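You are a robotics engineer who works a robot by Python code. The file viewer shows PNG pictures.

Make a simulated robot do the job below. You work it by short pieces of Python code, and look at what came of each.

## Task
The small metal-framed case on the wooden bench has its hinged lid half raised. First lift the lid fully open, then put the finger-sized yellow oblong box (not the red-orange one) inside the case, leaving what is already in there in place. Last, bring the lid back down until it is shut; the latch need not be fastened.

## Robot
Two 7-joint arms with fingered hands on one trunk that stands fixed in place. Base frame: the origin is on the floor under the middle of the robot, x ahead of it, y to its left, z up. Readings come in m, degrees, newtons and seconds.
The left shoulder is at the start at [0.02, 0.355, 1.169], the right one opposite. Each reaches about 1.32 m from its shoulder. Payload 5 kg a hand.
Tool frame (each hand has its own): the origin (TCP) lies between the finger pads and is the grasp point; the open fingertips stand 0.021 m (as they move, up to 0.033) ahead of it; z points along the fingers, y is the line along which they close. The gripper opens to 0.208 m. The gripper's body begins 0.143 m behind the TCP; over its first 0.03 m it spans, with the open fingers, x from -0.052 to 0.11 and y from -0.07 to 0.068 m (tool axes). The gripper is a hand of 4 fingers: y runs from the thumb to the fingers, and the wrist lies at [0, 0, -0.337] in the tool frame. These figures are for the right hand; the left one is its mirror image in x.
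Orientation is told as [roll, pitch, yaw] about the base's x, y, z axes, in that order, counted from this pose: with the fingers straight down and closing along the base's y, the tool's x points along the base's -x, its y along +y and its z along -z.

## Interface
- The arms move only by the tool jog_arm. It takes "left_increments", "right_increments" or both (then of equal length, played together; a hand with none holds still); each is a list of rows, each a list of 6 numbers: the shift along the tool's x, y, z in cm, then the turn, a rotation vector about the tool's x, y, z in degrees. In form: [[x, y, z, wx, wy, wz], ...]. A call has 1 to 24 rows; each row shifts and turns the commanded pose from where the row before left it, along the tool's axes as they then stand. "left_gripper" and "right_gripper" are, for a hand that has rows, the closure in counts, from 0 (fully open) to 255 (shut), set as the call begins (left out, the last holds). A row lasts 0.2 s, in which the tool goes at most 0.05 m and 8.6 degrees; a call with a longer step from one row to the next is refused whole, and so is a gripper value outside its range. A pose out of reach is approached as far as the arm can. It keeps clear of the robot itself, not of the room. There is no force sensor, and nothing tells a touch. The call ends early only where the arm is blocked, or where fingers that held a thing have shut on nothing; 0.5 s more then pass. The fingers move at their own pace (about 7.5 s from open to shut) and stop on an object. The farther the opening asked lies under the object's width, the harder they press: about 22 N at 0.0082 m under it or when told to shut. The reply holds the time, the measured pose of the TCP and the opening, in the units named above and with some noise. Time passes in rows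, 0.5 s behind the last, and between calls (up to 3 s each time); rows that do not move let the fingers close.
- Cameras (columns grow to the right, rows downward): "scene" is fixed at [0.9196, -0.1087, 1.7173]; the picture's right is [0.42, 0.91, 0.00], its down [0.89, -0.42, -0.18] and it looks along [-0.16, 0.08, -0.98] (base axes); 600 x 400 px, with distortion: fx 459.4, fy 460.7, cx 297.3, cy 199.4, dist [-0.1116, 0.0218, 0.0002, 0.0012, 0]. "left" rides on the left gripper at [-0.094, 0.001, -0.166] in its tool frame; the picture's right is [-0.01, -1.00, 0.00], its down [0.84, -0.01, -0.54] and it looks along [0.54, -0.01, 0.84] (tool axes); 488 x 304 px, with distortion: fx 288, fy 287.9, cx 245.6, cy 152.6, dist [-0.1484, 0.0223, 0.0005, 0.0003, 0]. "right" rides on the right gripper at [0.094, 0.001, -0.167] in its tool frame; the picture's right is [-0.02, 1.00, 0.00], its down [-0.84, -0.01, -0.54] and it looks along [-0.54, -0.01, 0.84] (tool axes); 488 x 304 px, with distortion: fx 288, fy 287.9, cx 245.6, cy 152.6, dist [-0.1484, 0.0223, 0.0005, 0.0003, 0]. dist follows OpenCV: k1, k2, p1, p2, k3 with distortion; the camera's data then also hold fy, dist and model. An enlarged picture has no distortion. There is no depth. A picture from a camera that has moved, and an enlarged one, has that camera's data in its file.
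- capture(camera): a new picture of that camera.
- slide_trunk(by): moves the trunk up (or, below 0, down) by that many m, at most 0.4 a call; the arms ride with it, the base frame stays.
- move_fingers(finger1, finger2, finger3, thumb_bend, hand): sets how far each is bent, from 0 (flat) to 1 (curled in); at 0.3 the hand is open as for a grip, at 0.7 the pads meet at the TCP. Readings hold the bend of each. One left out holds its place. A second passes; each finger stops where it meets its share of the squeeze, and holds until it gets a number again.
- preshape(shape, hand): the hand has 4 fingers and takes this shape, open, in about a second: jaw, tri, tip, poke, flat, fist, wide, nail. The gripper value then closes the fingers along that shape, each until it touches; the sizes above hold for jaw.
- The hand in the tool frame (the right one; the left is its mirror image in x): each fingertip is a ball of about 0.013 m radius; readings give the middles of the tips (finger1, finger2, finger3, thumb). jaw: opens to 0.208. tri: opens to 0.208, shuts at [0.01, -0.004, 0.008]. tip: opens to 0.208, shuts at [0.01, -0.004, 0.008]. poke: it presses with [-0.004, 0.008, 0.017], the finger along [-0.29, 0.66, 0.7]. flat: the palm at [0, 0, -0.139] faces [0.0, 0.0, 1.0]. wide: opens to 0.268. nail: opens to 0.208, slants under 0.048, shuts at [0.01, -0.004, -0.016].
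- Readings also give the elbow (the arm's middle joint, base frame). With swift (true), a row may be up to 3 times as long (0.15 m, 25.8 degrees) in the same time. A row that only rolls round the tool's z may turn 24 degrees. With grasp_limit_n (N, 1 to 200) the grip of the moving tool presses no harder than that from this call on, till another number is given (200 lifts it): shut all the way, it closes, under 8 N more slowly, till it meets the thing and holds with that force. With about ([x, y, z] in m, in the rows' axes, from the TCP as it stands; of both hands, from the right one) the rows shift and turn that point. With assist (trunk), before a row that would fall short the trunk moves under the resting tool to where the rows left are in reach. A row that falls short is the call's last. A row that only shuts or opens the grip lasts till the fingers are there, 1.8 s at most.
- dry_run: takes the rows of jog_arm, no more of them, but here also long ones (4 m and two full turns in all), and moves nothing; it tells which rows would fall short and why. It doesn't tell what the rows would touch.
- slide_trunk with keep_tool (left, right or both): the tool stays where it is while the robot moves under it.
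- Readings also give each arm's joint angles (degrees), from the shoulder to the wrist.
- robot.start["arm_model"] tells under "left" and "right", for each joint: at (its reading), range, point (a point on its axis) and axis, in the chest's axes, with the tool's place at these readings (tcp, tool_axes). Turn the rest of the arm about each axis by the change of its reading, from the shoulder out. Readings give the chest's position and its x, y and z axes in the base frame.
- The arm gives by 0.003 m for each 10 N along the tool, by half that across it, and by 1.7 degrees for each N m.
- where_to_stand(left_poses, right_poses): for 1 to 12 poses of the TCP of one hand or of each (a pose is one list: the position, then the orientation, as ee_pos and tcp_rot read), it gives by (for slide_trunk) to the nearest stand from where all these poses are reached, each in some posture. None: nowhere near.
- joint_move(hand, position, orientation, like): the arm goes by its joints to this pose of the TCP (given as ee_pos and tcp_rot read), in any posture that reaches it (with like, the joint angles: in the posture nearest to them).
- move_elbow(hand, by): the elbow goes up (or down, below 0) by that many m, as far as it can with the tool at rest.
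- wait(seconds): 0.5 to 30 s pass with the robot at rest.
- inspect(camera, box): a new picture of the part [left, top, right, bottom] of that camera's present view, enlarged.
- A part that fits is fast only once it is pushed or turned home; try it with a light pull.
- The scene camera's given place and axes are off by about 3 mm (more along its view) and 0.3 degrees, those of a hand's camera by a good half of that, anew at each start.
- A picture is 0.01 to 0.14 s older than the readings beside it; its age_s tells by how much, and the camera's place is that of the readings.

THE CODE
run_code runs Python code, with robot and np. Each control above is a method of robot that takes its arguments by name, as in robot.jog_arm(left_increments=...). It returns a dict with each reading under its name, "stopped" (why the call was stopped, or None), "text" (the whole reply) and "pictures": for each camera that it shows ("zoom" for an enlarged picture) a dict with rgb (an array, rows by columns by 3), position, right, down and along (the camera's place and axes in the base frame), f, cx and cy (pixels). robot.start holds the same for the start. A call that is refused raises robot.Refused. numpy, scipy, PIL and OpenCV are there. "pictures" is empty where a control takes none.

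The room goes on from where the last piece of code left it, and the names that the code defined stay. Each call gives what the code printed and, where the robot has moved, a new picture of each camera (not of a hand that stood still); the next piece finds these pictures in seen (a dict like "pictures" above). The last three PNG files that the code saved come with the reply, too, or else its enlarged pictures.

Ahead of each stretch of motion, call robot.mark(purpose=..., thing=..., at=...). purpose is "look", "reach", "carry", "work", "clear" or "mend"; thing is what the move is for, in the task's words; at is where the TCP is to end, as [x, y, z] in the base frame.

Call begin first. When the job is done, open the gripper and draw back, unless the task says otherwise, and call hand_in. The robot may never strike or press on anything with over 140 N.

Request:
begin()

```text
The code runs in /workdir/runs/start0.
time: 0.0
left_ee_pos: [0.7273, 0.2712, 1.0922]
left_tcp_rot: [-0.1, 0.0, 2.8]
left_width: 0.2076
left_shape: jaw
left_bend: [0.3, 0.3, 0.3, 0.3]
left_fingertips: [[-0.0291, 0.1162, 0.0083], [0.0289, 0.1166, 0.0074], [0.0285, -0.1166, 0.008], [-0.0295, -0.1174, 0.0085]]
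left_joint angles: [99.6, 34.3, -74.0, 87.9, -82.4, 111.4, -31.1]
left_elbow: [0.4546, 0.6113, 1.2511]
right_ee_pos: [0.5477, -0.1576, 1.0916]
right_tcp_rot: [0.0, 0.0, 2.7]
right_width: 0.2079
right_shape: jaw
right_bend: [0.3, 0.3, 0.3, 0.3]
right_fingertips: [[0.0289, 0.1156, 0.009], [-0.0288, 0.1162, 0.0089], [-0.0282, -0.1161, 0.0089], [0.0286, -0.1167, 0.0078]]
right_joint angles: [121.0, 33.5, -95.7, 110.4, -61.9, 92.0, 163.4]
right_elbow: [0.4052, -0.6025, 1.3959]
trunk travel left (down, up): [-0.547, 0.074]
chest position: [0.0007, 0.0006, 1.1697]
chest axes: [[1.0, 0.0, -0.0017], [0.0, 1.0, 0.0], [0.0017, 0.0, 1.0]]
at 0 s; pictures: scene, right, left
```

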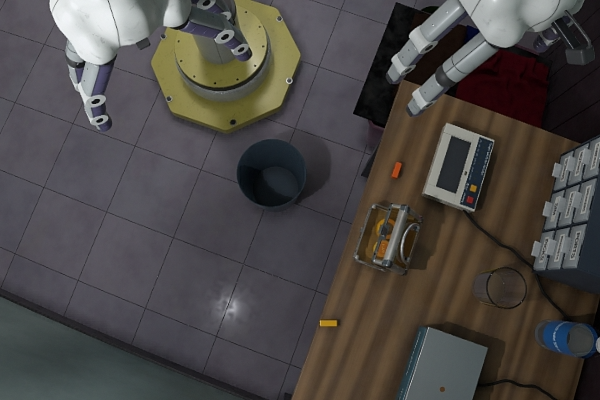

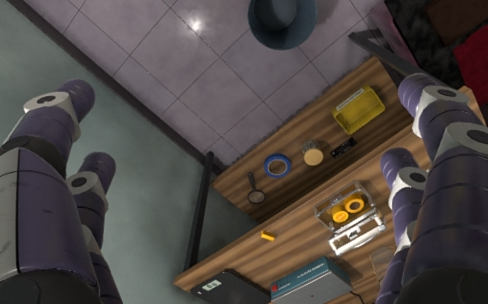

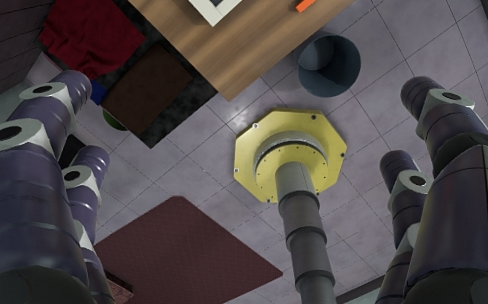

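```python
import json
print({k:v for k,v in robot.start.items() if k not in('pictures','text')})
for c,p in robot.start['pictures'].items():
    print(c,{k:v for k,v in p.items() if k!='rgb'})
z1=robot.inspect(camera='scene',box=[340,190,440,285])
z2=robot.inspect(camera='right',box=[305,175,395,260])
z3=robot.inspect(camera='scene',box=[300,290,366,356])
for z in (z1,z2,z3):
    p=z['pictures']['zoom']; print({k:(v if k!='rgb' else v.shape) for k,v in p.items()})
```

```text
{'stopped': None, 'time': 0.0, 'left_ee_pos': [0.7273, 0.2712, 1.0922], 'left_tcp_rot': [-0.1, 0.0, 2.8], 'left_width': 0.2076, 'left_shape': 'jaw', 'left_bend': [0.3, 0.3, 0.3, 0.3], 'left_fingertips': [[-0.0291, 0.1162, 0.0083], [0.0289, 0.1166, 0.0074], [0.0285, -0.1166, 0.008], [-0.0295, -0.1174, 0.0085]], 'left_joint angles': [99.6, 34.3, -74.0, 87.9, -82.4, 111.4, -31.1], 'left_elbow': [0.4546, 0.6113, 1.2511], 'right_ee_pos': [0.5477, -0.1576, 1.0916], 'right_tcp_rot': [0.0, 0.0, 2.7], 'right_width': 0.2079, 'right_shape': 'jaw', 'right_bend': [0.3, 0.3, 0.3, 0.3], 'right_fingertips': [[0.0289, 0.1156, 0.009], [-0.0288, 0.1162, 0.0089], [-0.0282, -0.1161, 0.0089], [0.0286, -0.1167, 0.0078]], 'right_joint angles': [121.0, 33.5, -95.7, 110.4, -61.9, 92.0, 163.4], 'right_elbow': [0.4052, -0.6025, 1.3959], 'trunk travel left (down, up)': [-0.547, 0.074], 'chest position': [0.0007, 0.0006, 1.1697], 'chest axes': [[1.0, 0.0, -0.0017], [0.0, 1.0, 0.0], [0.0017, 0.0, 1.0]], 'arm_model': {'left': {'at': [99.55, 34.31, -74.02, 87.94, -82.41, 111.42, -31.11], 'range': [[-66.0, 170.0], [-23.0, 147.0], [-147.0, 147.0], [2.0, 144.0], [-164.0, 164.0], [-115.0, 115.0], [-172.0, 172.0]], 'point': [[0.02, 0.2686, 0.0], [0.02, 0.3553, 0.0], [0.1446, 0.4415, 0.0209], [0.4533, 0.613, 0.0833], [0.5608, 0.5186, 0.143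], [0.7264, 0.2713, 0.26], [0.7265, 0.2712, 0.205]], 'axis': [[0.0, -1.0, 0.0], [-0.1659, 0.0, 0.9861], [-0.8146, -0.5637, -0.137], [0.3125, -0.2274, -0.9223], [-0.5177, 0.7734, -0.366], [0.8308, 0.5566, 0.001], [-0.0013, 0.0002, 1.0]], 'slides': [False, False, False, False, False, False, False], 'tcp': [0.7269, 0.2712, -0.0771], 'tool_axes': [[-0.9989, -0.0472, -0.0013], [-0.0472, 0.9989, -0.0002], [0.0013, -0.0002, -1.0]]}, 'right': {'at': [121.01, 33.54, -95.7, 110.42, -61.93, 92.01, 163.42], 'range': [[-66.0, 170.0], [-23.0, 147.0], [-147.0, 147.0], [2.0, 144.0], [-164.0, 164.0], [-115.0, 115.0], [-172.0, 172.0]], 'point': [[0.02, -0.2686, 0.0], [0.02, -0.3553, 0.0], [0.1293, -0.4398, 0.0656], [0.4035, -0.6061, 0.2262], [0.4713, -0.4686, 0.2491], [0.5482, -0.1583, 0.2606], [0.5483, -0.1582, 0.2056]], 'axis': [[0.0, -1.0, 0.0], [0.5152, 0.0, -0.8571], [0.7143, -0.5526, 0.4294], [-0.4656, 0.0828, 0.8811], [0.2403, 0.97, 0.0358], [-0.9706, 0.2405, -0.0016], [0.0017, 0.0004, -1.0]], 'slides': [False, False, False, False, False, False, False], 'tcp': [0.5488, -0.1581, -0.0766], 'tool_axes': [[-0.9989, -0.0465, -0.0017], [-0.0465, 0.9989, 0.0003], [0.0017, 0.0004, -1.0]]}}}
scene {'position': array([ 0.9196, -0.1087,  1.7173]), 'right': array([0.4222, 0.9065, 0.    ]), 'down': array([ 0.8919, -0.4154, -0.179 ]), 'along': array([-0.1623,  0.0756, -0.9838]), 'f': 459.4, 'cx': 297.3, 'cy': 199.4, 'fy': 460.7, 'dist': array([-0.1116,  0.0218,  0.0002,  0.0012,  0.    ]), 'model': 'radial', 'age_s': 0.119}
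right {'position': array([ 0.4538, -0.1636,  1.2577]), 'right': array([-0.0336,  0.9994,  0.0014]), 'down': array([0.8428, 0.0275, 0.5376]), 'along': array([ 0.5373,  0.0192, -0.8432]), 'f': 288.0, 'cx': 245.6, 'cy': 152.6, 'fy': 287.9, 'dist': array([-0.1484,  0.0223,  0.0005,  0.0003,  0.    ]), 'model': 'radial', 'age_s': 0.026}
left {'position': array([0.8227, 0.2765, 1.2571]), 'right': array([ 6.200e-02, -9.981e-01,  8.000e-04]), 'down': array([-0.841 , -0.0519,  0.5387]), 'along': array([-0.5376, -0.034 , -0.8426]), 'f': 288.0, 'cx': 245.6, 'cy': 152.6, 'fy': 287.9, 'dist': array([-0.1484,  0.0223,  0.0005,  0.0003,  0.    ]), 'model': 'radial', 'age_s': 0.044}
{'position': array([ 0.9196, -0.1087,  1.7173]), 'right': array([0.4222, 0.9065, 0.    ]), 'down': array([ 0.8919, -0.4154, -0.179 ]), 'along': array([-0.1623,  0.0756, -0.9838]), 'f': 1894.3, 'cx': -86.5, 'cy': 38.8, 'age_s': 0.119, 'rgb': (396, 600, 3)}
{'position': array([ 0.4538, -0.1636,  1.2577]), 'right': array([-0.0336,  0.9994,  0.0014]), 'down': array([0.8428, 0.0275, 0.5376]), 'along': array([ 0.5373,  0.0192, -0.8432]), 'f': 963.7, 'cx': -123.1, 'cy': -75.6, 'age_s': 0.026, 'rgb': (308, 488, 3)}
{'position': array([ 0.9196, -0.1087,  1.7173]), 'right': array([0.4222, 0.9065, 0.    ]), 'down': array([ 0.8919, -0.4154, -0.179 ]), 'along': array([-0.1623,  0.0756, -0.9838]), 'f': 2683.8, 'cx': 88.5, 'cy': -530.1, 'age_s': 0.119, 'rgb': (396, 600, 3)}
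at 0 s; pictures: 002_zoom.png, 003_zoom.png, 004_zoom.png
```

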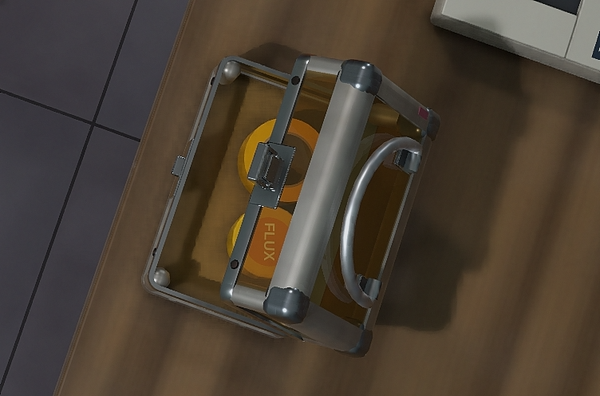

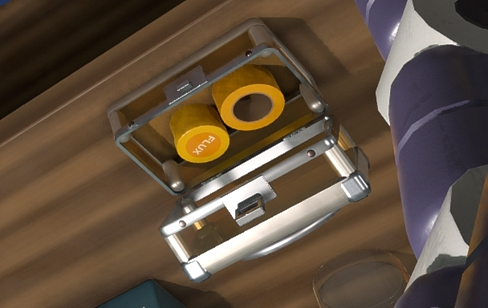

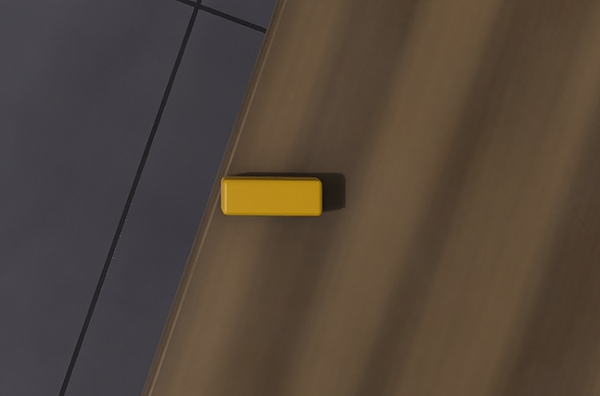

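```python
import cv2
from PIL import Image
def ray(p,u,v):
    if 'dist' in p:
        K=np.array([[p['f'],0,p['cx']],[0,p.get('fy',p['f']),p['cy']],[0,0,1.]])
        x,y=cv2.undistortPointsIter(np.array([[[u,v]]],float),K,np.array(p['dist'],float),None,None,(3,100,1e-9))[0,0]
    else:
        x,y=(u-p['cx'])/p['f'],(v-p['cy'])/p['f']
    d=x*np.array(p['right'])+y*np.array(p['down'])+np.array(p['along'])
    return np.array(p['position']),d/np.linalg.norm(d)
def proj(p,P):
    P=np.atleast_2d(P)-np.array(p['position'])
    X=np.stack([P@p['right'],P@p['down'],P@p['along']],1)
    if 'dist' in p:
        K=np.array([[p['f'],0,p['cx']],[0,p.get('fy',p['f']),p['cy']],[0,0,1.]])
        return cv2.projectPoints(X,np.zeros(3),np.zeros(3),K,np.array(p['dist'],float))[0][:,0]
    return np.stack([X[:,0]/X[:,2]*p['f']+p['cx'],X[:,1]/X[:,2]*p['f']+p['cy']],1)
def tri(*obs):
    A=np.zeros((3,3));b=np.zeros(3);rs=[]
    for p,u,v in obs:
        o,d=ray(p,u,v);M=np.eye(3)-np.outer(d,d);A+=M;b+=M@o;rs.append((o,M))
    P=np.linalg.solve(A,b)
    return P,[round(float(np.linalg.norm(M@(P-o))),4) for o,M in rs]
def onz(p,u,v,z):
    o,d=ray(p,u,v);return o+d*(z-o[2])/d[2]
def save(p,name,s=2,pts=None):
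    im=cv2.resize(p['rgb'],None,fx=s,fy=s,interpolation=cv2.INTER_CUBIC)
    if pts is not None:
        for u,v in proj(p,np.array(pts)):
            cv2.circle(im,(int((u+.5)*s),int((v+.5)*s)),3,(255,0,0),-1)
    Image.fromarray(im).save(name)
def zoom(c,b): return robot.inspect(camera=c,box=b)['pictures']['zoom']
S1=zoom('scene',[345,197,430,280])
R1=zoom('right',[310,178,390,258])
R2=zoom('right',[243,211,293,261])
S2=z3['pictures']['zoom']
save(S1,'a.png',2);save(R1,'b.png',3);save(R2,'c.png',2)
np.set_printoptions(precision=4,suppress=True)
```

```text
at 0 s; pictures: a.png, b.png, c.png
```

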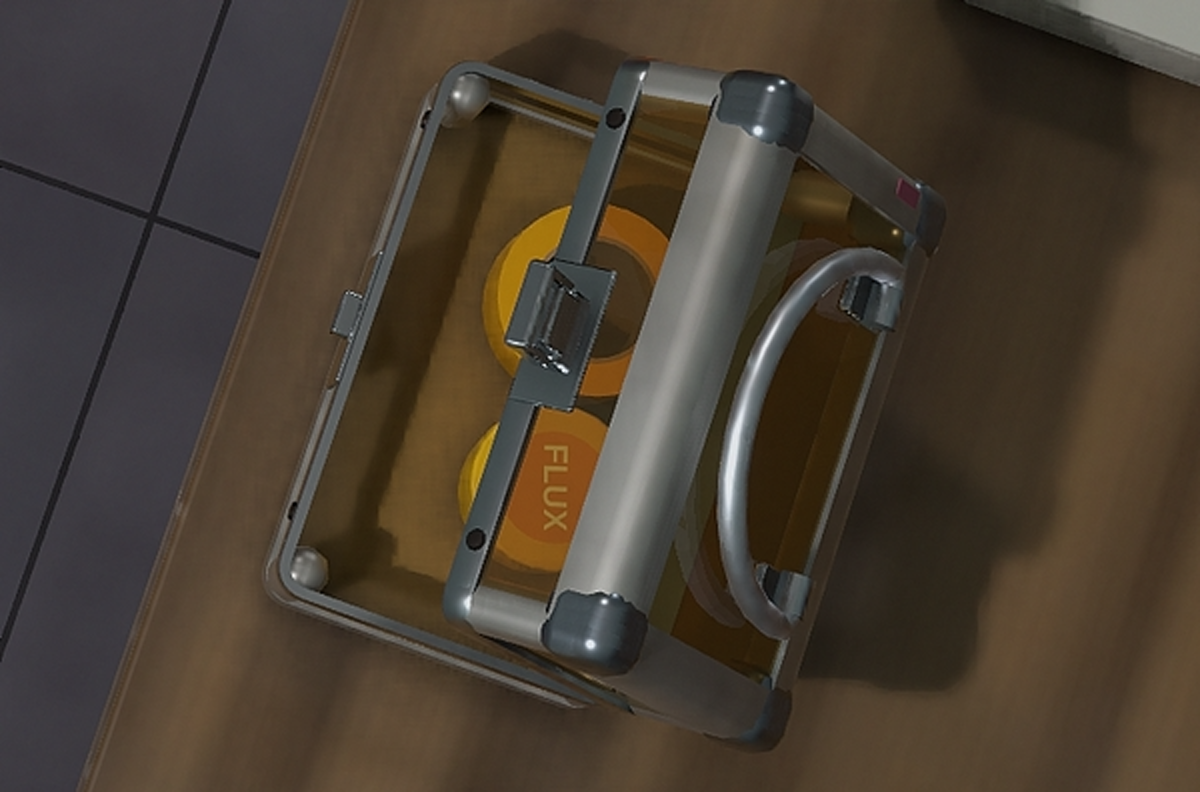

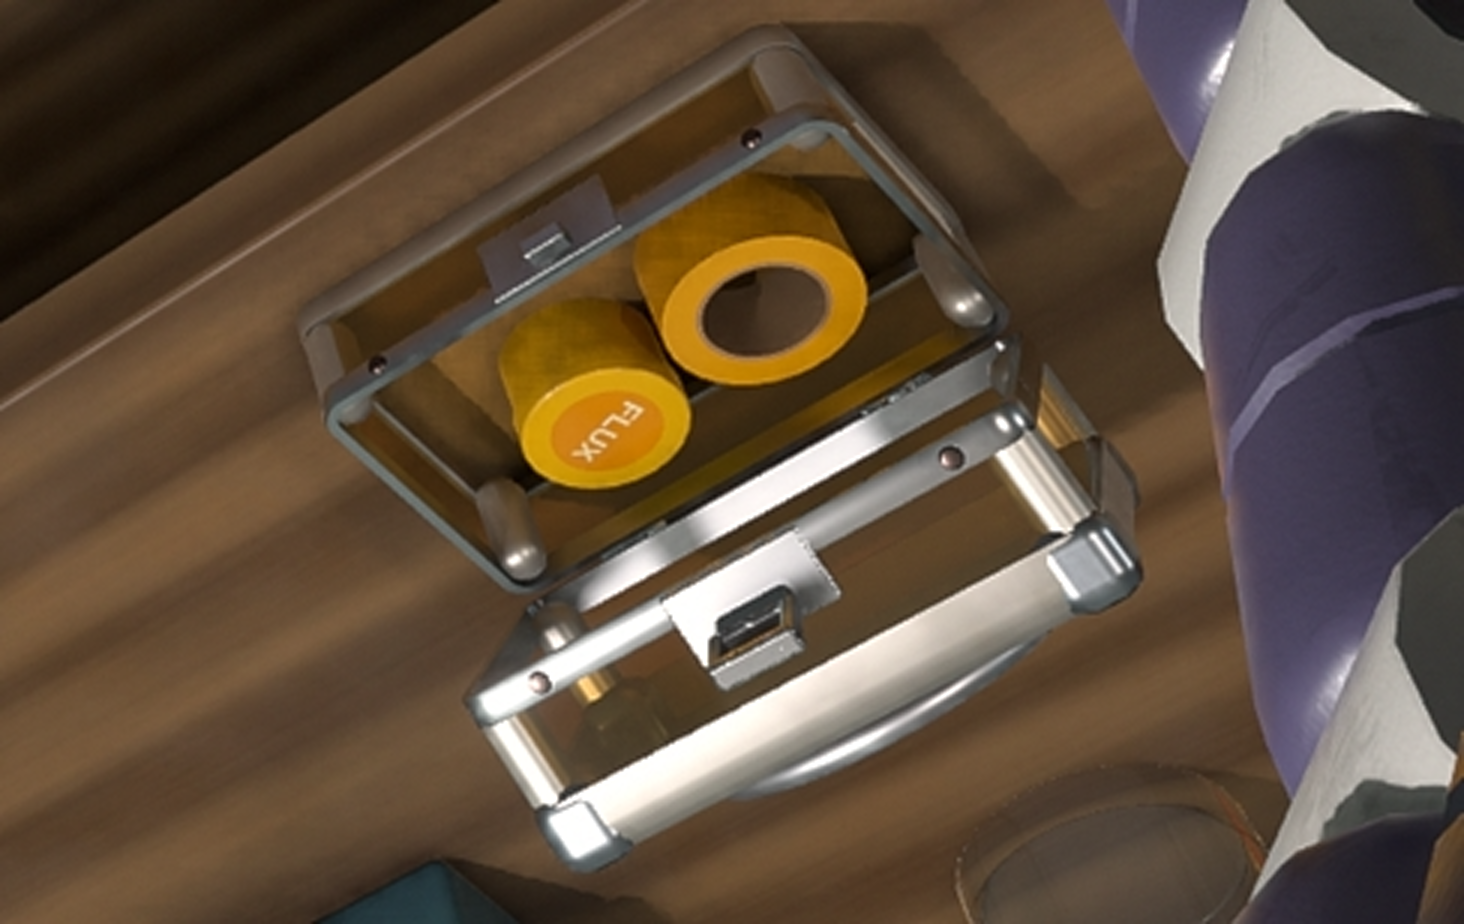

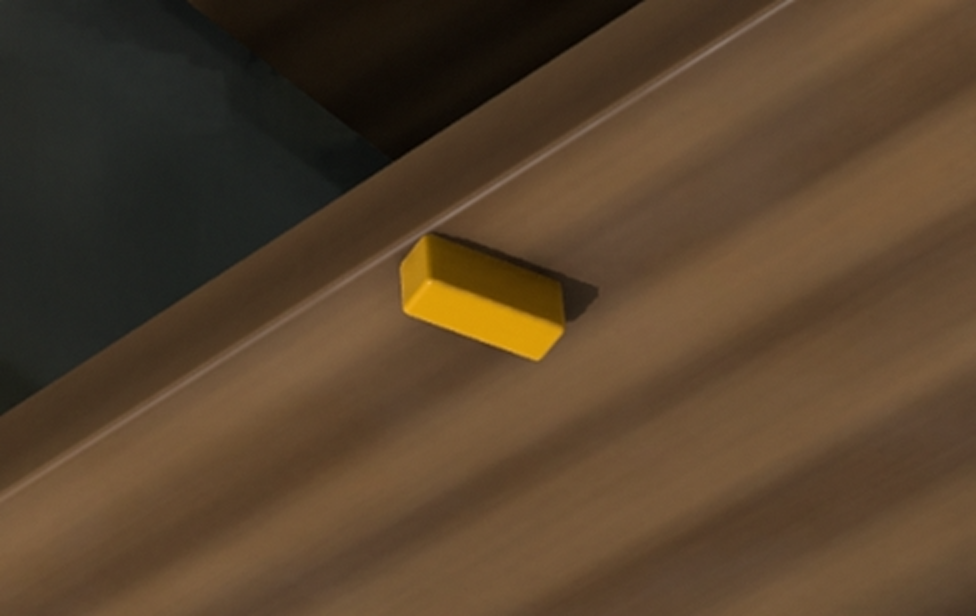

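```python
def s1(u,v): return (S1,(u+.5)/2-.5,(v+.5)/2-.5)
def r1(u,v): return (R1,(u+.5)/3-.5,(v+.5)/3-.5)
def r2(u,v): return (R2,(u+.5)/2-.5,(v+.5)/2-.5)
F={}
for n,a,b in [('lidrivA',(615,118),(951,458)),('lidrivB',(475,540),(540,683)),('basrivA',(425,119),(751,139)),('basrivB',(292,511),(378,365)),
  ('flux',(556,487),(607,430)),('tape',(590,300),(766,311)),('plateA',(616,271),(840,596)),('plateA0',(556,260),(800,528)),('plateB0',(510,398),(662,600)),('catch',(345,312),(546,246)),
  ('capA',(768,105),(1098,565)),('capB',(592,632),(582,835)),('rimA',(455,68),(825,120)),('rimB',(283,585),(330,425))]:
    F[n],e=tri(s1(*a),r1(*b));print(n,F[n],e)
for a,b in [((223,180),(430,280)),((321,180),(565,328)),((321,215),(540,360)),((223,215),(404,313))]:
    print(tri((S2,*a),r2(*b)))
```

```text
lidrivA [0.8689 0.1104 0.8467] [0.0006, 0.0006]
lidrivB [0.933  0.0463 0.8467] [0.0005, 0.0005]
basrivA [0.8477 0.0892 0.7811] [0.0006, 0.0006]
basrivB [0.9118 0.0251 0.781 ] [0.0005, 0.0005]
flux [0.9314 0.0791 0.7789] [0.0008, 0.0008]
tape [0.898  0.1054 0.7766] [0.0, 0.0]
plateA [0.8971 0.0941 0.8552] [0.0009, 0.0009]
plateA0 [0.8895 0.0871 0.8455] [0.0001, 0.0001]
plateB0 [0.9106 0.0658 0.845 ] [0.0004, 0.0004]
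catch [0.8782 0.0545 0.7801] [0.0008, 0.0008]
capA [0.8804 0.1354 0.8616] [0.0007, 0.0007]
capB [0.9585 0.0559 0.8625] [0.0008, 0.0008]
rimA [0.8403 0.1004 0.7838] [0.0003, 0.0003]
rimB [0.9251 0.016  0.7856] [0.0003, 0.0003]
(array([ 1.0071, -0.0991,  0.7669]), [0.0006, 0.0006])
(array([ 1.0214, -0.0689,  0.7665]), [0.001, 0.001])
(array([ 1.0319, -0.0737,  0.7663]), [0.0007, 0.0007])
(array([ 1.0176, -0.104 ,  0.7667]), [0.0005, 0.0005])
at 0 s; pictures: none, as the robot has not moved
```

```python
U=np.array([-1,1,0])/2**.5;V=np.array([1,1,0])/2**.5;Z=np.array([0,0,1.])
O=(F['basrivA']+F['basrivB'])/2;O[2]=0
def cf(P): P=np.array(P)-O;return np.array([P@U,P@V,P[2]])
def wf(u,v,z): return O+u*U+v*V+z*Z
for n in F: print(n,cf(F[n]))
def onvert(ob,xy):
    o,d=ray(*ob);t=(np.array(xy)-o[:2])@d[:2]/(d[:2]@d[:2]);return o+t*d
print(onvert(r2(428,234),[1.0071,-0.0991]),onvert(r2(562,283),[1.0214,-0.0689]),onvert(r2(400,266),[1.0176,-0.104]))
def onu(ob,u):
    o,d=ray(*ob);t=(u-(o-O)@U)/(d@U);return cf(o+t*d)
def onv(ob,v):
    o,d=ray(*ob);t=(v-(o-O)@V)/(d@V);return cf(o+t*d)
print('rim')
for a in [(325,425),(820,113),(1010,320),(525,597),(420,515),(920,210),(560,275),(770,470)]: print(a,cf(onz(*r1(*a),0.785)))
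for a in [(365,300),(540,82),(400,632)]: print(a,cf(onz(*s1(*a),0.785)))
print('bottom front',onv(r1(530,155),0.002))
print('lid back caps',tri(s1(925,215),r1(1120,480)), onu(s1(925,215),0.056),onu(s1(755,718),-0.056))
print('handle',[ (cf(tri(s1(*a),r1(*b))[0]),tri(s1(*a),r1(*b))[1]) for a,b in [((745,400),(905,730))]])
print('hinge', onu(r1(1000,348),0.056),onu(r1(535,606),-0.056))
```

```text
lidrivA [0.0453 0.0299 0.8467]
lidrivB [-0.0454  0.03    0.8467]
basrivA [ 0.0453 -0.      0.7811]
basrivB [-0.0453  0.      0.781 ]
flux [-0.021   0.052   0.7789]
tape [0.0212 0.047  0.7766]
plateA [0.0138 0.0384 0.8552]
plateA0 [0.0143 0.028  0.8455]
plateB0 [-0.0157  0.0279  0.845 ]
catch [-0.0008 -0.003   0.7801]
capA [0.0549 0.0557 0.8616]
capB [-0.0566  0.0547  0.8625]
rimA [0.0585 0.0027 0.7838]
rimB [-0.0612  0.003   0.7856]
[ 1.0071 -0.0995  0.7543] [ 1.0215 -0.0695  0.7542] [ 1.0177 -0.1048  0.7538]
rim
(325, 425) [-0.0625  0.0026  0.785 ]
(820, 113) [ 0.0592 -0.0006  0.785 ]
(1010, 320) [0.059  0.0751 0.785 ]
(525, 597) [-0.0611  0.0765  0.785 ]
(420, 515) [-0.0633  0.0391  0.785 ]
(920, 210) [0.0607 0.0355 0.785 ]
(560, 275) [-0.0022  0.0006  0.785 ]
(770, 470) [-0.0005  0.0792  0.785 ]
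(365, 300) [0.0031 0.0002 0.785 ]
(540, 82) [0.0614 0.0208 0.785 ]
(400, 632) [-0.0618  0.0298  0.785 ]
bottom front [0.001  0.002  0.7487]
lid back caps (array([0.9124, 0.1708, 0.8088]), [0.0004, 0.0004]) [0.056  0.1024 0.8128] [-0.056   0.1002  0.814 ]
handle [(array([0.0014, 0.0716, 0.8596]), [0.0036, 0.0036])]
hinge [0.056  0.0663 0.7977] [-0.056   0.0672  0.7967]
at 0 s; pictures: none, as the robot has not moved
```

```python
from scipy.spatial.transform import Rotation as Rot, Slerp
R0=np.diag([-1.,1,-1])
def rpy2R(r): return Rot.from_euler('xyz',r,degrees=True).as_matrix()@R0
def R2rpy(R): return Rot.from_matrix(R@R0.T).as_euler('xyz',degrees=True)
print(rpy2R([0,0,2.7]))
for yaw in (-25,65,-115,155):
    r=robot.where_to_stand(right_poses=[[1.02,-0.086,0.775,0,0,yaw]]);print('R',yaw,r['text'])
for yaw in (45,-45):
    r=robot.where_to_stand(right_poses=[[0.91,0.05,0.79,0,0,yaw]]);print('R case',yaw,r['text'])
for yaw in (-25,65):
    r=robot.where_to_stand(left_poses=[[1.02,-0.086,0.775,0,0,yaw]]);print('L',yaw,r['text'])
r=robot.where_to_stand(left_poses=[[0.99,0.17,0.85,0,0,-45]]);print('L',r['text'])
SW=zoom('scene',[330,90,600,400]);save(SW,'a.png',2)
save(zoom('scene',[370,0,600,130]),'b.png',2)
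save(zoom('right',[240,170,440,304]),'c.png',2)
```

```text
[[-0.9989 -0.0471  0.    ]
 [-0.0471  0.9989  0.    ]
 [ 0.      0.     -1.    ]]
R -25 by: None
R 65 by: None
R -115 by: None
R 155 by: None
R case 45 by: None
R case -45 by: None
L -25 by: None
L 65 by: None
L by: None
at 0 s; pictures: scene, a.png, b.png, c.png
```

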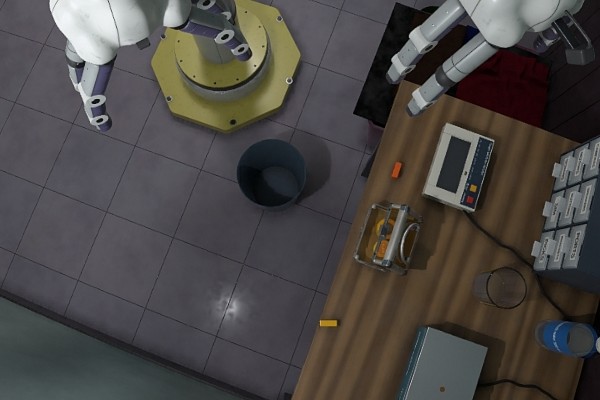

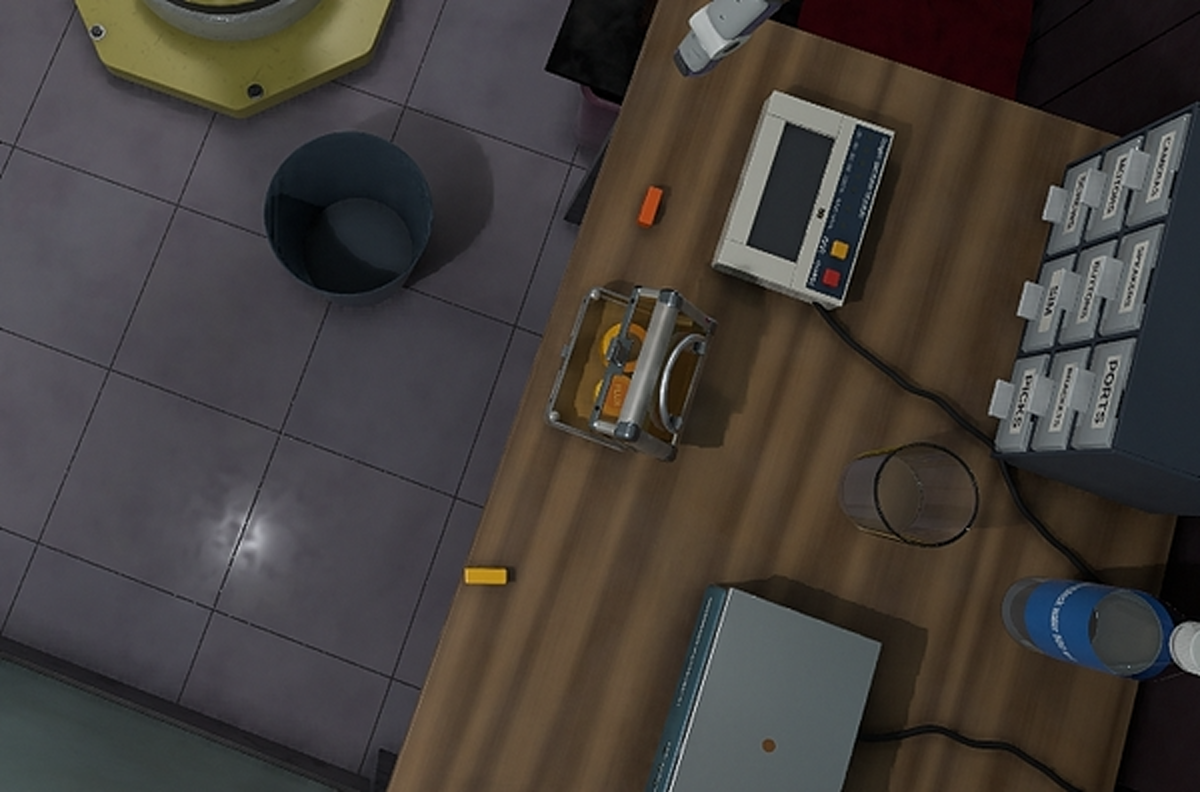

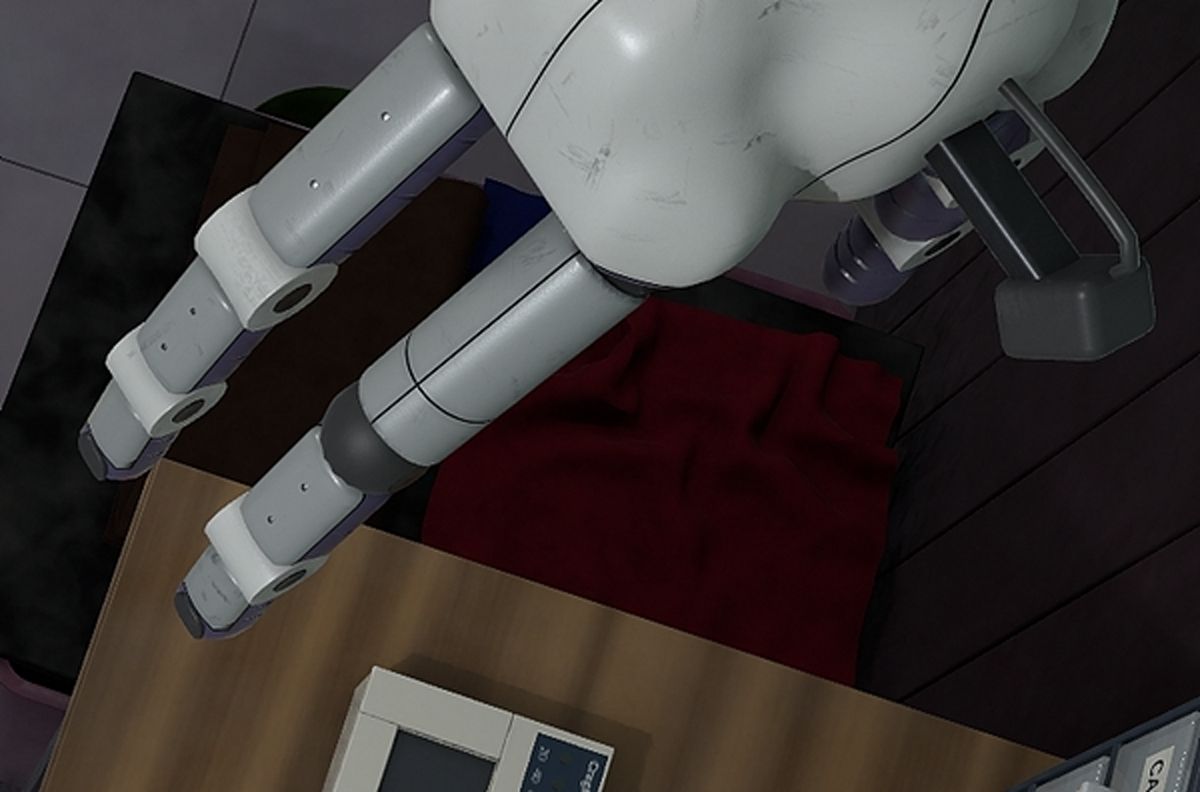

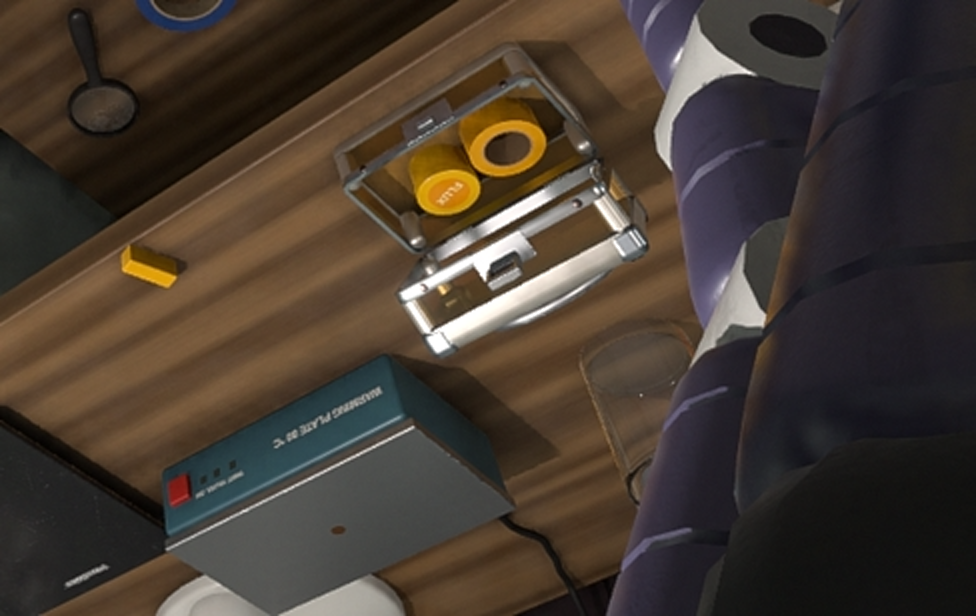

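```python
last=dict(robot.start)
def pose(h): return np.array(last[h+'_ee_pos']),rpy2R(last[h+'_tcp_rot'])
def row(P0,Ra,P1,Rb): return list(Ra.T@(P1-P0)*100)+list(Rot.from_matrix(Ra.T@Rb).as_rotvec(degrees=True))
def Rzy(z,y):
    z=np.array(z,float);z/=np.linalg.norm(z);y=np.array(y,float);y=y-z*(y@z);y/=np.linalg.norm(y);return np.stack([np.cross(y,z),y,z],1)
def hd(a): return np.array([np.cos(np.radians(a)),np.sin(np.radians(a)),0])
def lean(az,t): return hd(az)*np.sin(np.radians(t))-Z*np.cos(np.radians(t))
def wts(h,poses): return robot.where_to_stand(**{h+'_poses':[[float(x) for x in list(P)+list(R2rpy(R))] for P,R in poses]})['text']
print(wts('right',[pose('right')]))
B=np.array([1.0196,-0.0864,0.775])
for t in (0,5,10,15,20,25,30,40):
    print(t,'R box',wts('right',[(B,Rzy(lean(15,t),hd(65)))]),'|',wts('right',[(B,Rzy(lean(-25,t),hd(65)))]),'|',wts('right',[(B,Rzy(lean(65,t),hd(155)))]),'| R case',wts('right',[(wf(-.02,.018,.79),Rzy(lean(45,t),hd(135)))]),'| L box',wts('left',[(B,Rzy(lean(-25,t),hd(65)))]))
r=robot.dry_run(right_increments=[row(*pose('right'),B,Rzy(-Z,hd(65)))]);print(r['text'])
```

```text
by: 0.0
0 R box by: None | by: None | by: None | R case by: None | L box by: None
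5 R box by: None | by: None | by: None | R case by: None | L box by: None
10 R box by: None | by: None | by: None | R case by: 0.0 | L box by: None
15 R box by: None | by: None | by: None | R case by: 0.0 | L box by: None
20 R box by: 0.0 | by: None | by: None | R case by: 0.0 | L box by: None
25 R box by: 0.0 | by: -0.1 | by: None | R case by: 0.0 | L box by: None
30 R box by: -0.1 | by: -0.1 | by: -0.1 | R case by: 0.0 | L box by: -0.1
40 R box by: -0.1 | by: -0.1 | by: -0.1 | R case by: 0.0 | L box by: -0.1
right hand would fall short: row 1 (row 1: the arm is stretched; short by 0.062 m and 3.0 degrees; no clear posture reaches the last pose from here; it does with the tool turned by [10.0, -28.0, 0.0] degrees about the base axes; with assist the robot looks for a place from which the rows are in reach)
right fingertips at the last pose, as now bent (base frame): [[1.044, 0.03, 0.766], [1.096, 0.006, 0.766], [0.998, -0.204, 0.766], [0.945, -0.181, 0.767]]
at 0 s; pictures: scene
```

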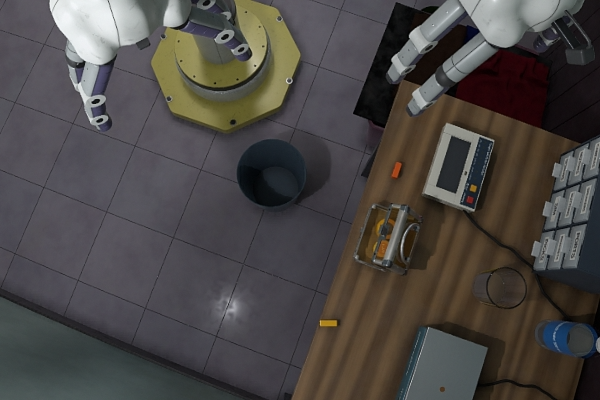

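```python
def upd(r):
    last.update({k:v for k,v in r.items() if k not in('pictures','text')});return r
robot.mark(purpose='reach',thing='lid of the case',at=[float(x) for x in wf(0,0.01,0.835)])
r=upd(robot.preshape(shape='poke',hand='left'));print(r['text'])
print('flux',[cf(onz(*r1(*a),0.779)) for a in [(521,440),(690,415),(615,368),(595,489),(555,383)]])
print('tape',[cf(onz(*r1(*a),0.7775)) for a in [(662,325),(867,300),(775,237),(755,385),(705,255)]])
print('tape s',[cf(onz(*s1(*a),0.7775)) for a in [(497,300),(590,204),(595,397),(503,268)]])
print('flux s',[cf(onz(*s1(*a),0.779)) for a in [(474,480),(556,409),(540,570)]])
print('inner wall',[cf(onz(*s1(*a),0.785)) for a in [(380,290),(430,135),(310,500),(400,622),(540,92)]])
print('glass',cf(tri((SW,926/2,494/2),(robot.start['pictures']['right'],384,271))[0]),cf(onz(SW,880/2,497/2,0.755)))
save(zoom('scene',[380,0,600,150]),'a.png',2)
```

```text
time: 1.6
left_ee_pos: [0.7273, 0.271, 1.0924]
left_tcp_rot: [-0.1, 0.1, 2.8]
left_width: 0.0001
left_shape: poke
left_bend: [0.78, 0.8, 0.8, 0.29]
left_fingertips: [[-0.0291, 0.0185, -0.0458], [0.0296, 0.0159, -0.0465], [0.0288, -0.0162, -0.0471], [-0.001, -0.0001, 0.0065]]
left_joint angles: [99.6, 34.3, -74.0, 87.9, -82.4, 111.5, -31.1]
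left_elbow: [0.4546, 0.6113, 1.2511]
right_ee_pos: [0.5477, -0.1576, 1.0916]
right_tcp_rot: [0.0, 0.0, 2.7]
right_width: 0.2079
right_shape: jaw
right_bend: [0.3, 0.3, 0.3, 0.3]
right_fingertips: [[0.0289, 0.1156, 0.009], [-0.0288, 0.1162, 0.0089], [-0.0282, -0.1161, 0.0089], [0.0286, -0.1167, 0.0078]]
right_joint angles: [121.0, 33.5, -95.7, 110.4, -61.9, 92.0, 163.4]
right_elbow: [0.4052, -0.6025, 1.3959]
trunk travel left (down, up): [-0.547, 0.074]
chest position: [0.0007, 0.0006, 1.1697]
chest axes: [[1.0, 0.0, -0.0017], [0.0, 1.0, 0.0], [0.0017, 0.0, 1.0]]
flux [array([-0.0368,  0.0412,  0.779 ]), array([-0.0061,  0.0597,  0.779 ]), array([-0.0103,  0.0369,  0.779 ]), array([-0.0334,  0.0649,  0.779 ]), array([-0.022 ,  0.0318,  0.779 ])]
tape [array([0.0033, 0.0346, 0.7775]), array([0.0386, 0.0579, 0.7775]), array([0.0337, 0.0293, 0.7775]), array([0.0084, 0.0632, 0.7775]), array([0.0205, 0.0237, 0.7775])]
tape s [array([0.0141, 0.0279, 0.7775]), array([0.0411, 0.0404, 0.7775]), array([0.0013, 0.0545, 0.7775]), array([0.0212, 0.0269, 0.7775])]
flux s [array([-0.0249,  0.0353,  0.779 ]), array([-0.0043,  0.0471,  0.779 ]), array([-0.0384,  0.0546,  0.779 ])]
inner wall [array([0.0062, 0.0025, 0.785 ]), array([0.0421, 0.002 , 0.785 ]), array([-0.0418,  0.0028,  0.785 ]), array([-0.0598,  0.0291,  0.785 ]), array([0.0593, 0.0215, 0.785 ])]
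glass [-0.0264  0.3001  0.8102] [-0.0235  0.294   0.755 ]
at 2 s; pictures: scene, left, a.png
```

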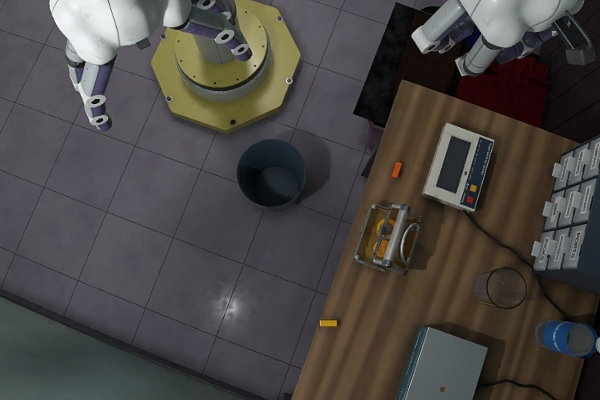

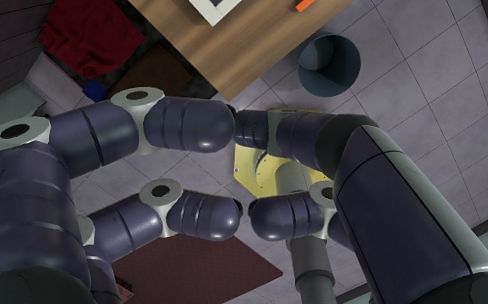

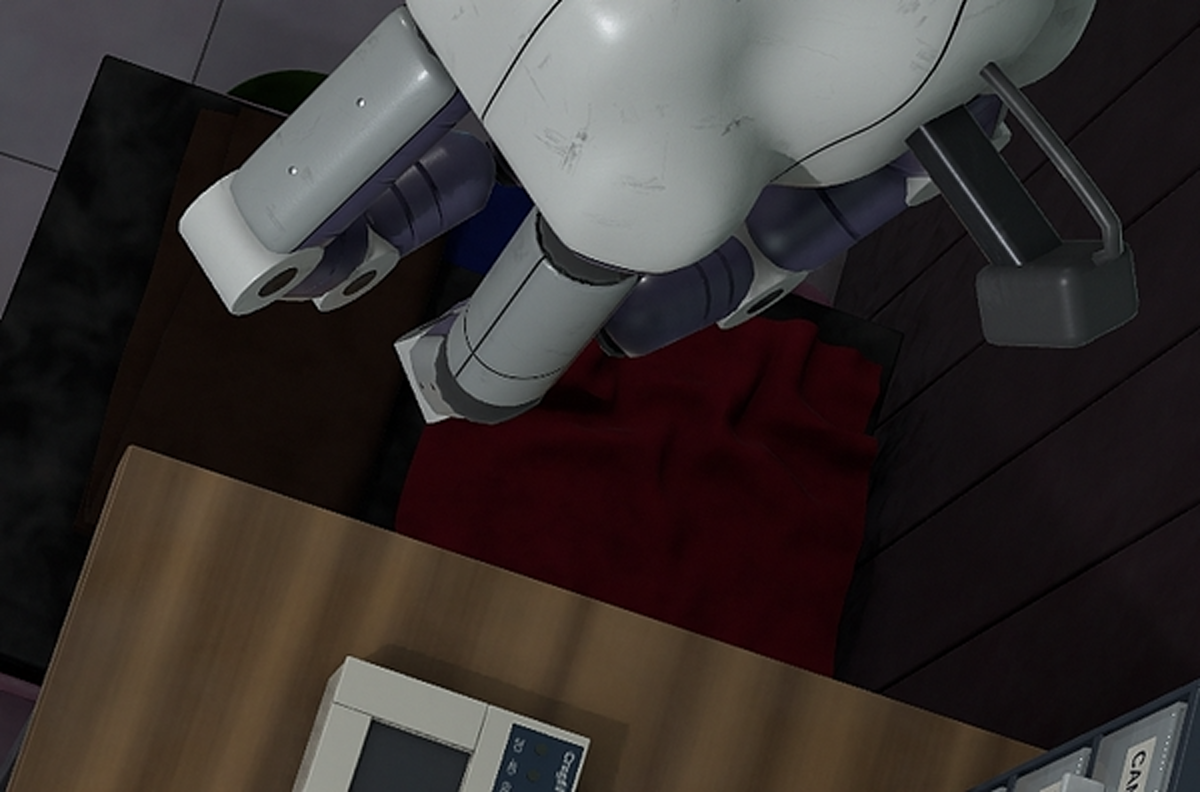

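```python
LF=zoom('left',[0,50,400,290]);save(LF,'a.png',3)
RF=zoom('right',[0,60,200,230]);save(RF,'b.png',3)
SF=zoom('scene',[40,0,270,150]);save(SF,'c.png',2)
```

```text
at 2 s; pictures: a.png, b.png, c.png
```

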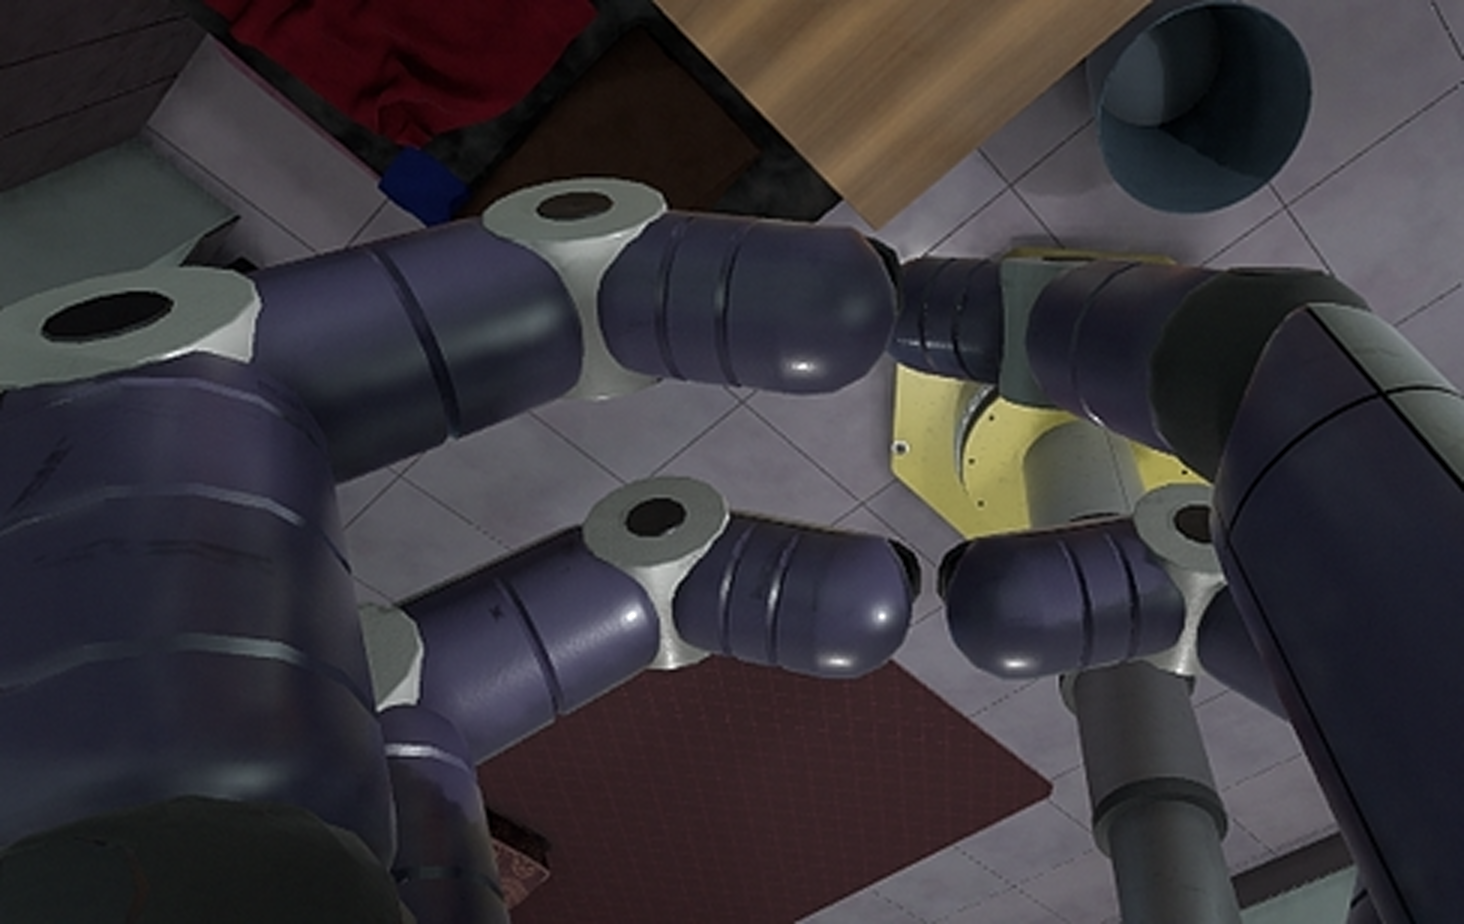

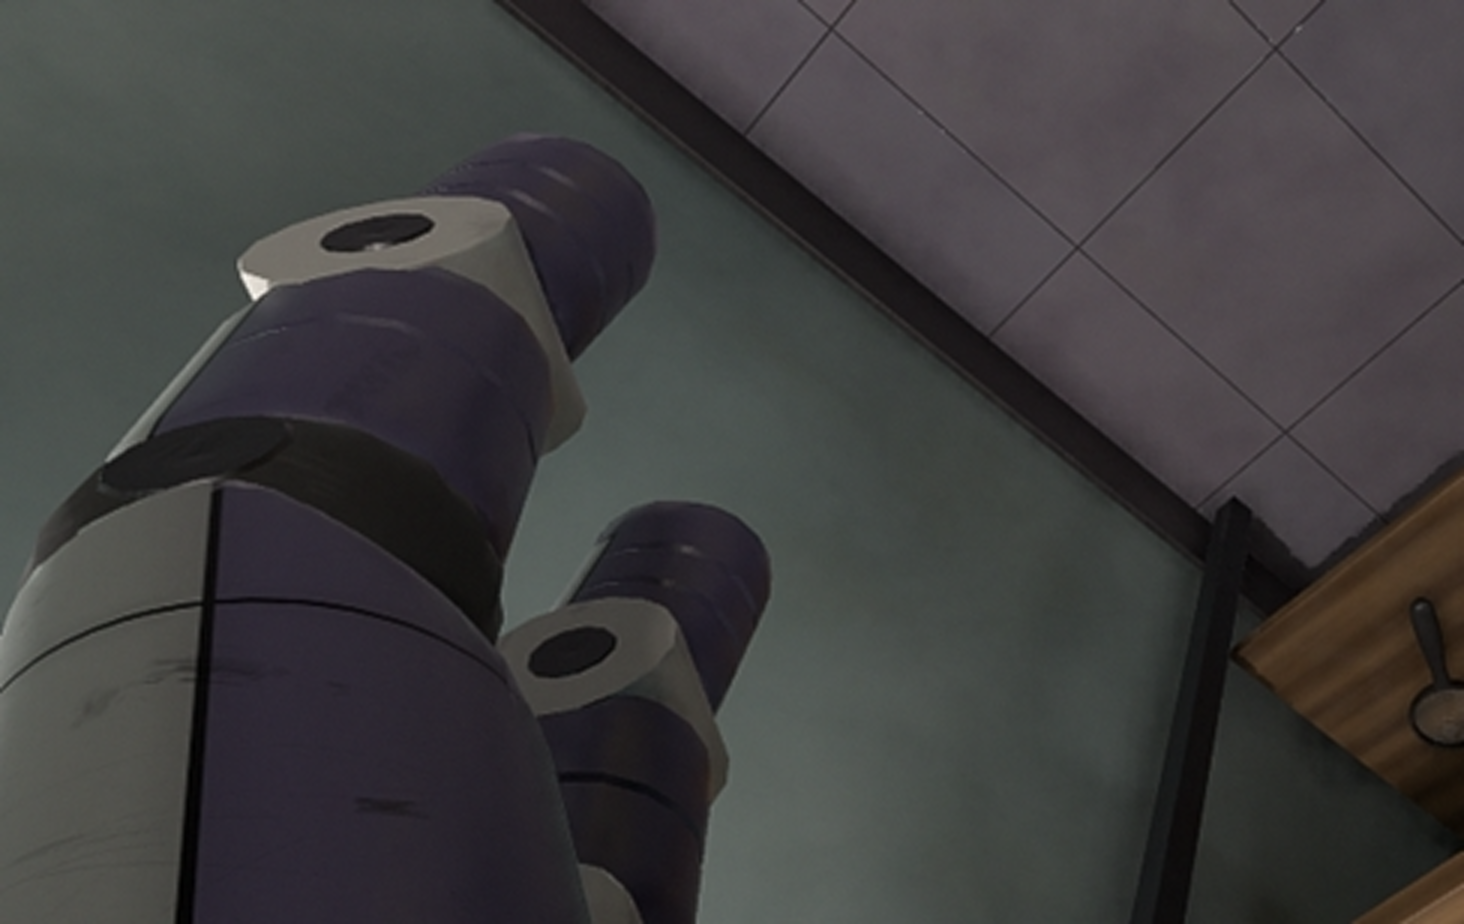

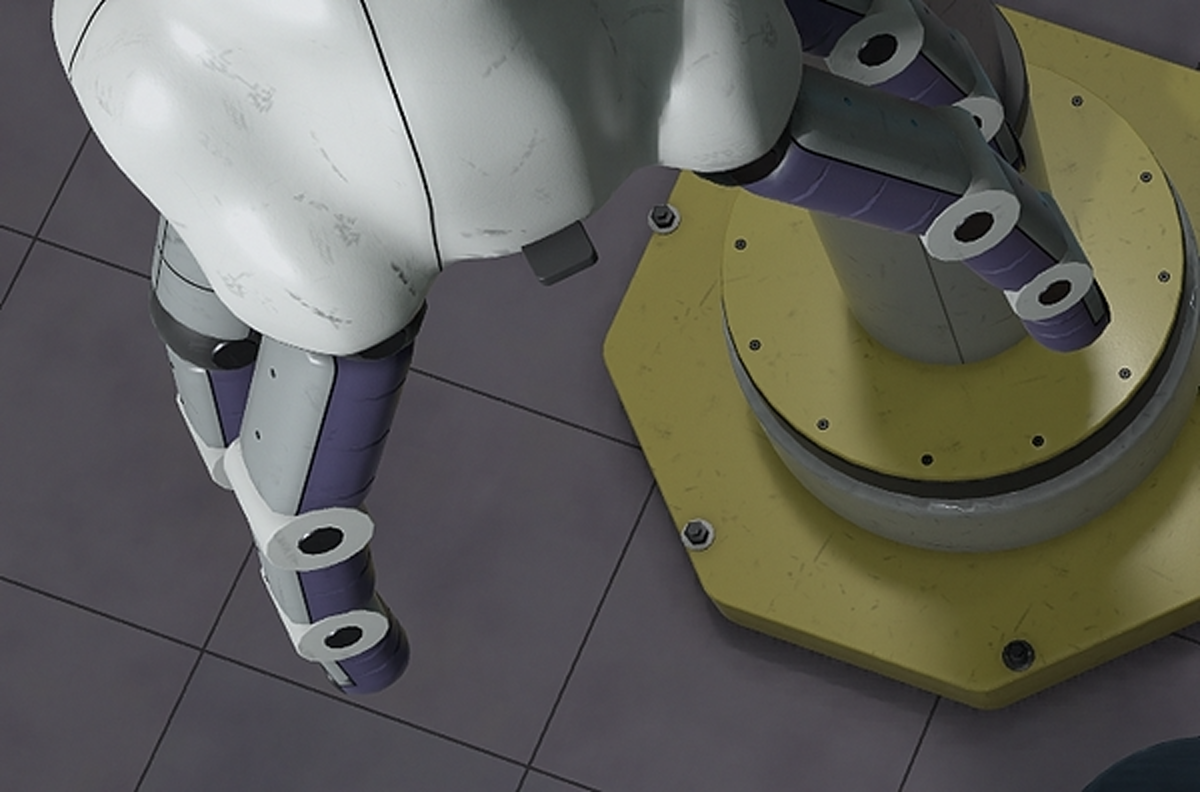

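```python
def toolpt(p,u,v,s,h,x):
    o,d=ray(p,(u+.5)/s-.5,(v+.5)/s-.5);P,R=pose(h);o=R.T@(o-P);d=R.T@d;return o+d*(x-o[0])/d[0]
print('f1 DIP',toolpt(LF,574,206,3,'left',-0.029-0.0145),'PIP',toolpt(LF,107,316,3,'left',-0.029-0.017))
print('f2 DIP',toolpt(LF,655,517,3,'left',0.029-0.0145),'nail',toolpt(LF,921,580,3,'left',0.029),toolpt(LF,937,580,3,'left',0.029))
print('R open thumb DIP',toolpt(RF,376,232,3,'right',0.029+.0145),'PIP',toolpt(RF,195,452,3,'right',0.029+.017),'f3 DIP',toolpt(RF,572,652,3,'right',-0.029+.0145))
print('scene f3 PIP',toolpt(SF,320,540,2,'right',-0.029-.017),'DIP',toolpt(SF,343,636,2,'right',-0.029-.0145))
print('scene f2 PIP',toolpt(SF,973,227,2,'right',-0.029-.017),'DIP',toolpt(SF,1054,292,2,'right',-0.029-.0145))
P,R=pose('left');tip=np.array([-0.0005,0,0.007]);dr=np.array([.29,.66,.7])
save(LF,'a.png',3,[P+R@(tip-dr*s) for s in (0,.028,.05,.07,.08)]+[P+R@np.array(t) for t in last['left_fingertips']])
```

```text
f1 DIP [-0.0435  0.0546 -0.031 ] PIP [-0.046  0.093 -0.073]
f2 DIP [ 0.0145  0.0496 -0.0356] nail [ 0.029   0.0007 -0.0362] [ 0.029  -0.0023 -0.0361]
R open thumb DIP [ 0.0435 -0.1098 -0.0306] PIP [ 0.046  -0.0894 -0.0813] f3 DIP [-0.0145 -0.1102 -0.0284]
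scene f3 PIP [-0.046  -0.096  -0.0725] DIP [-0.0435 -0.1141 -0.0181]
scene f2 PIP [-0.046   0.0941 -0.0737] DIP [-0.0435  0.1122 -0.0197]
at 2 s; pictures: a.png
```

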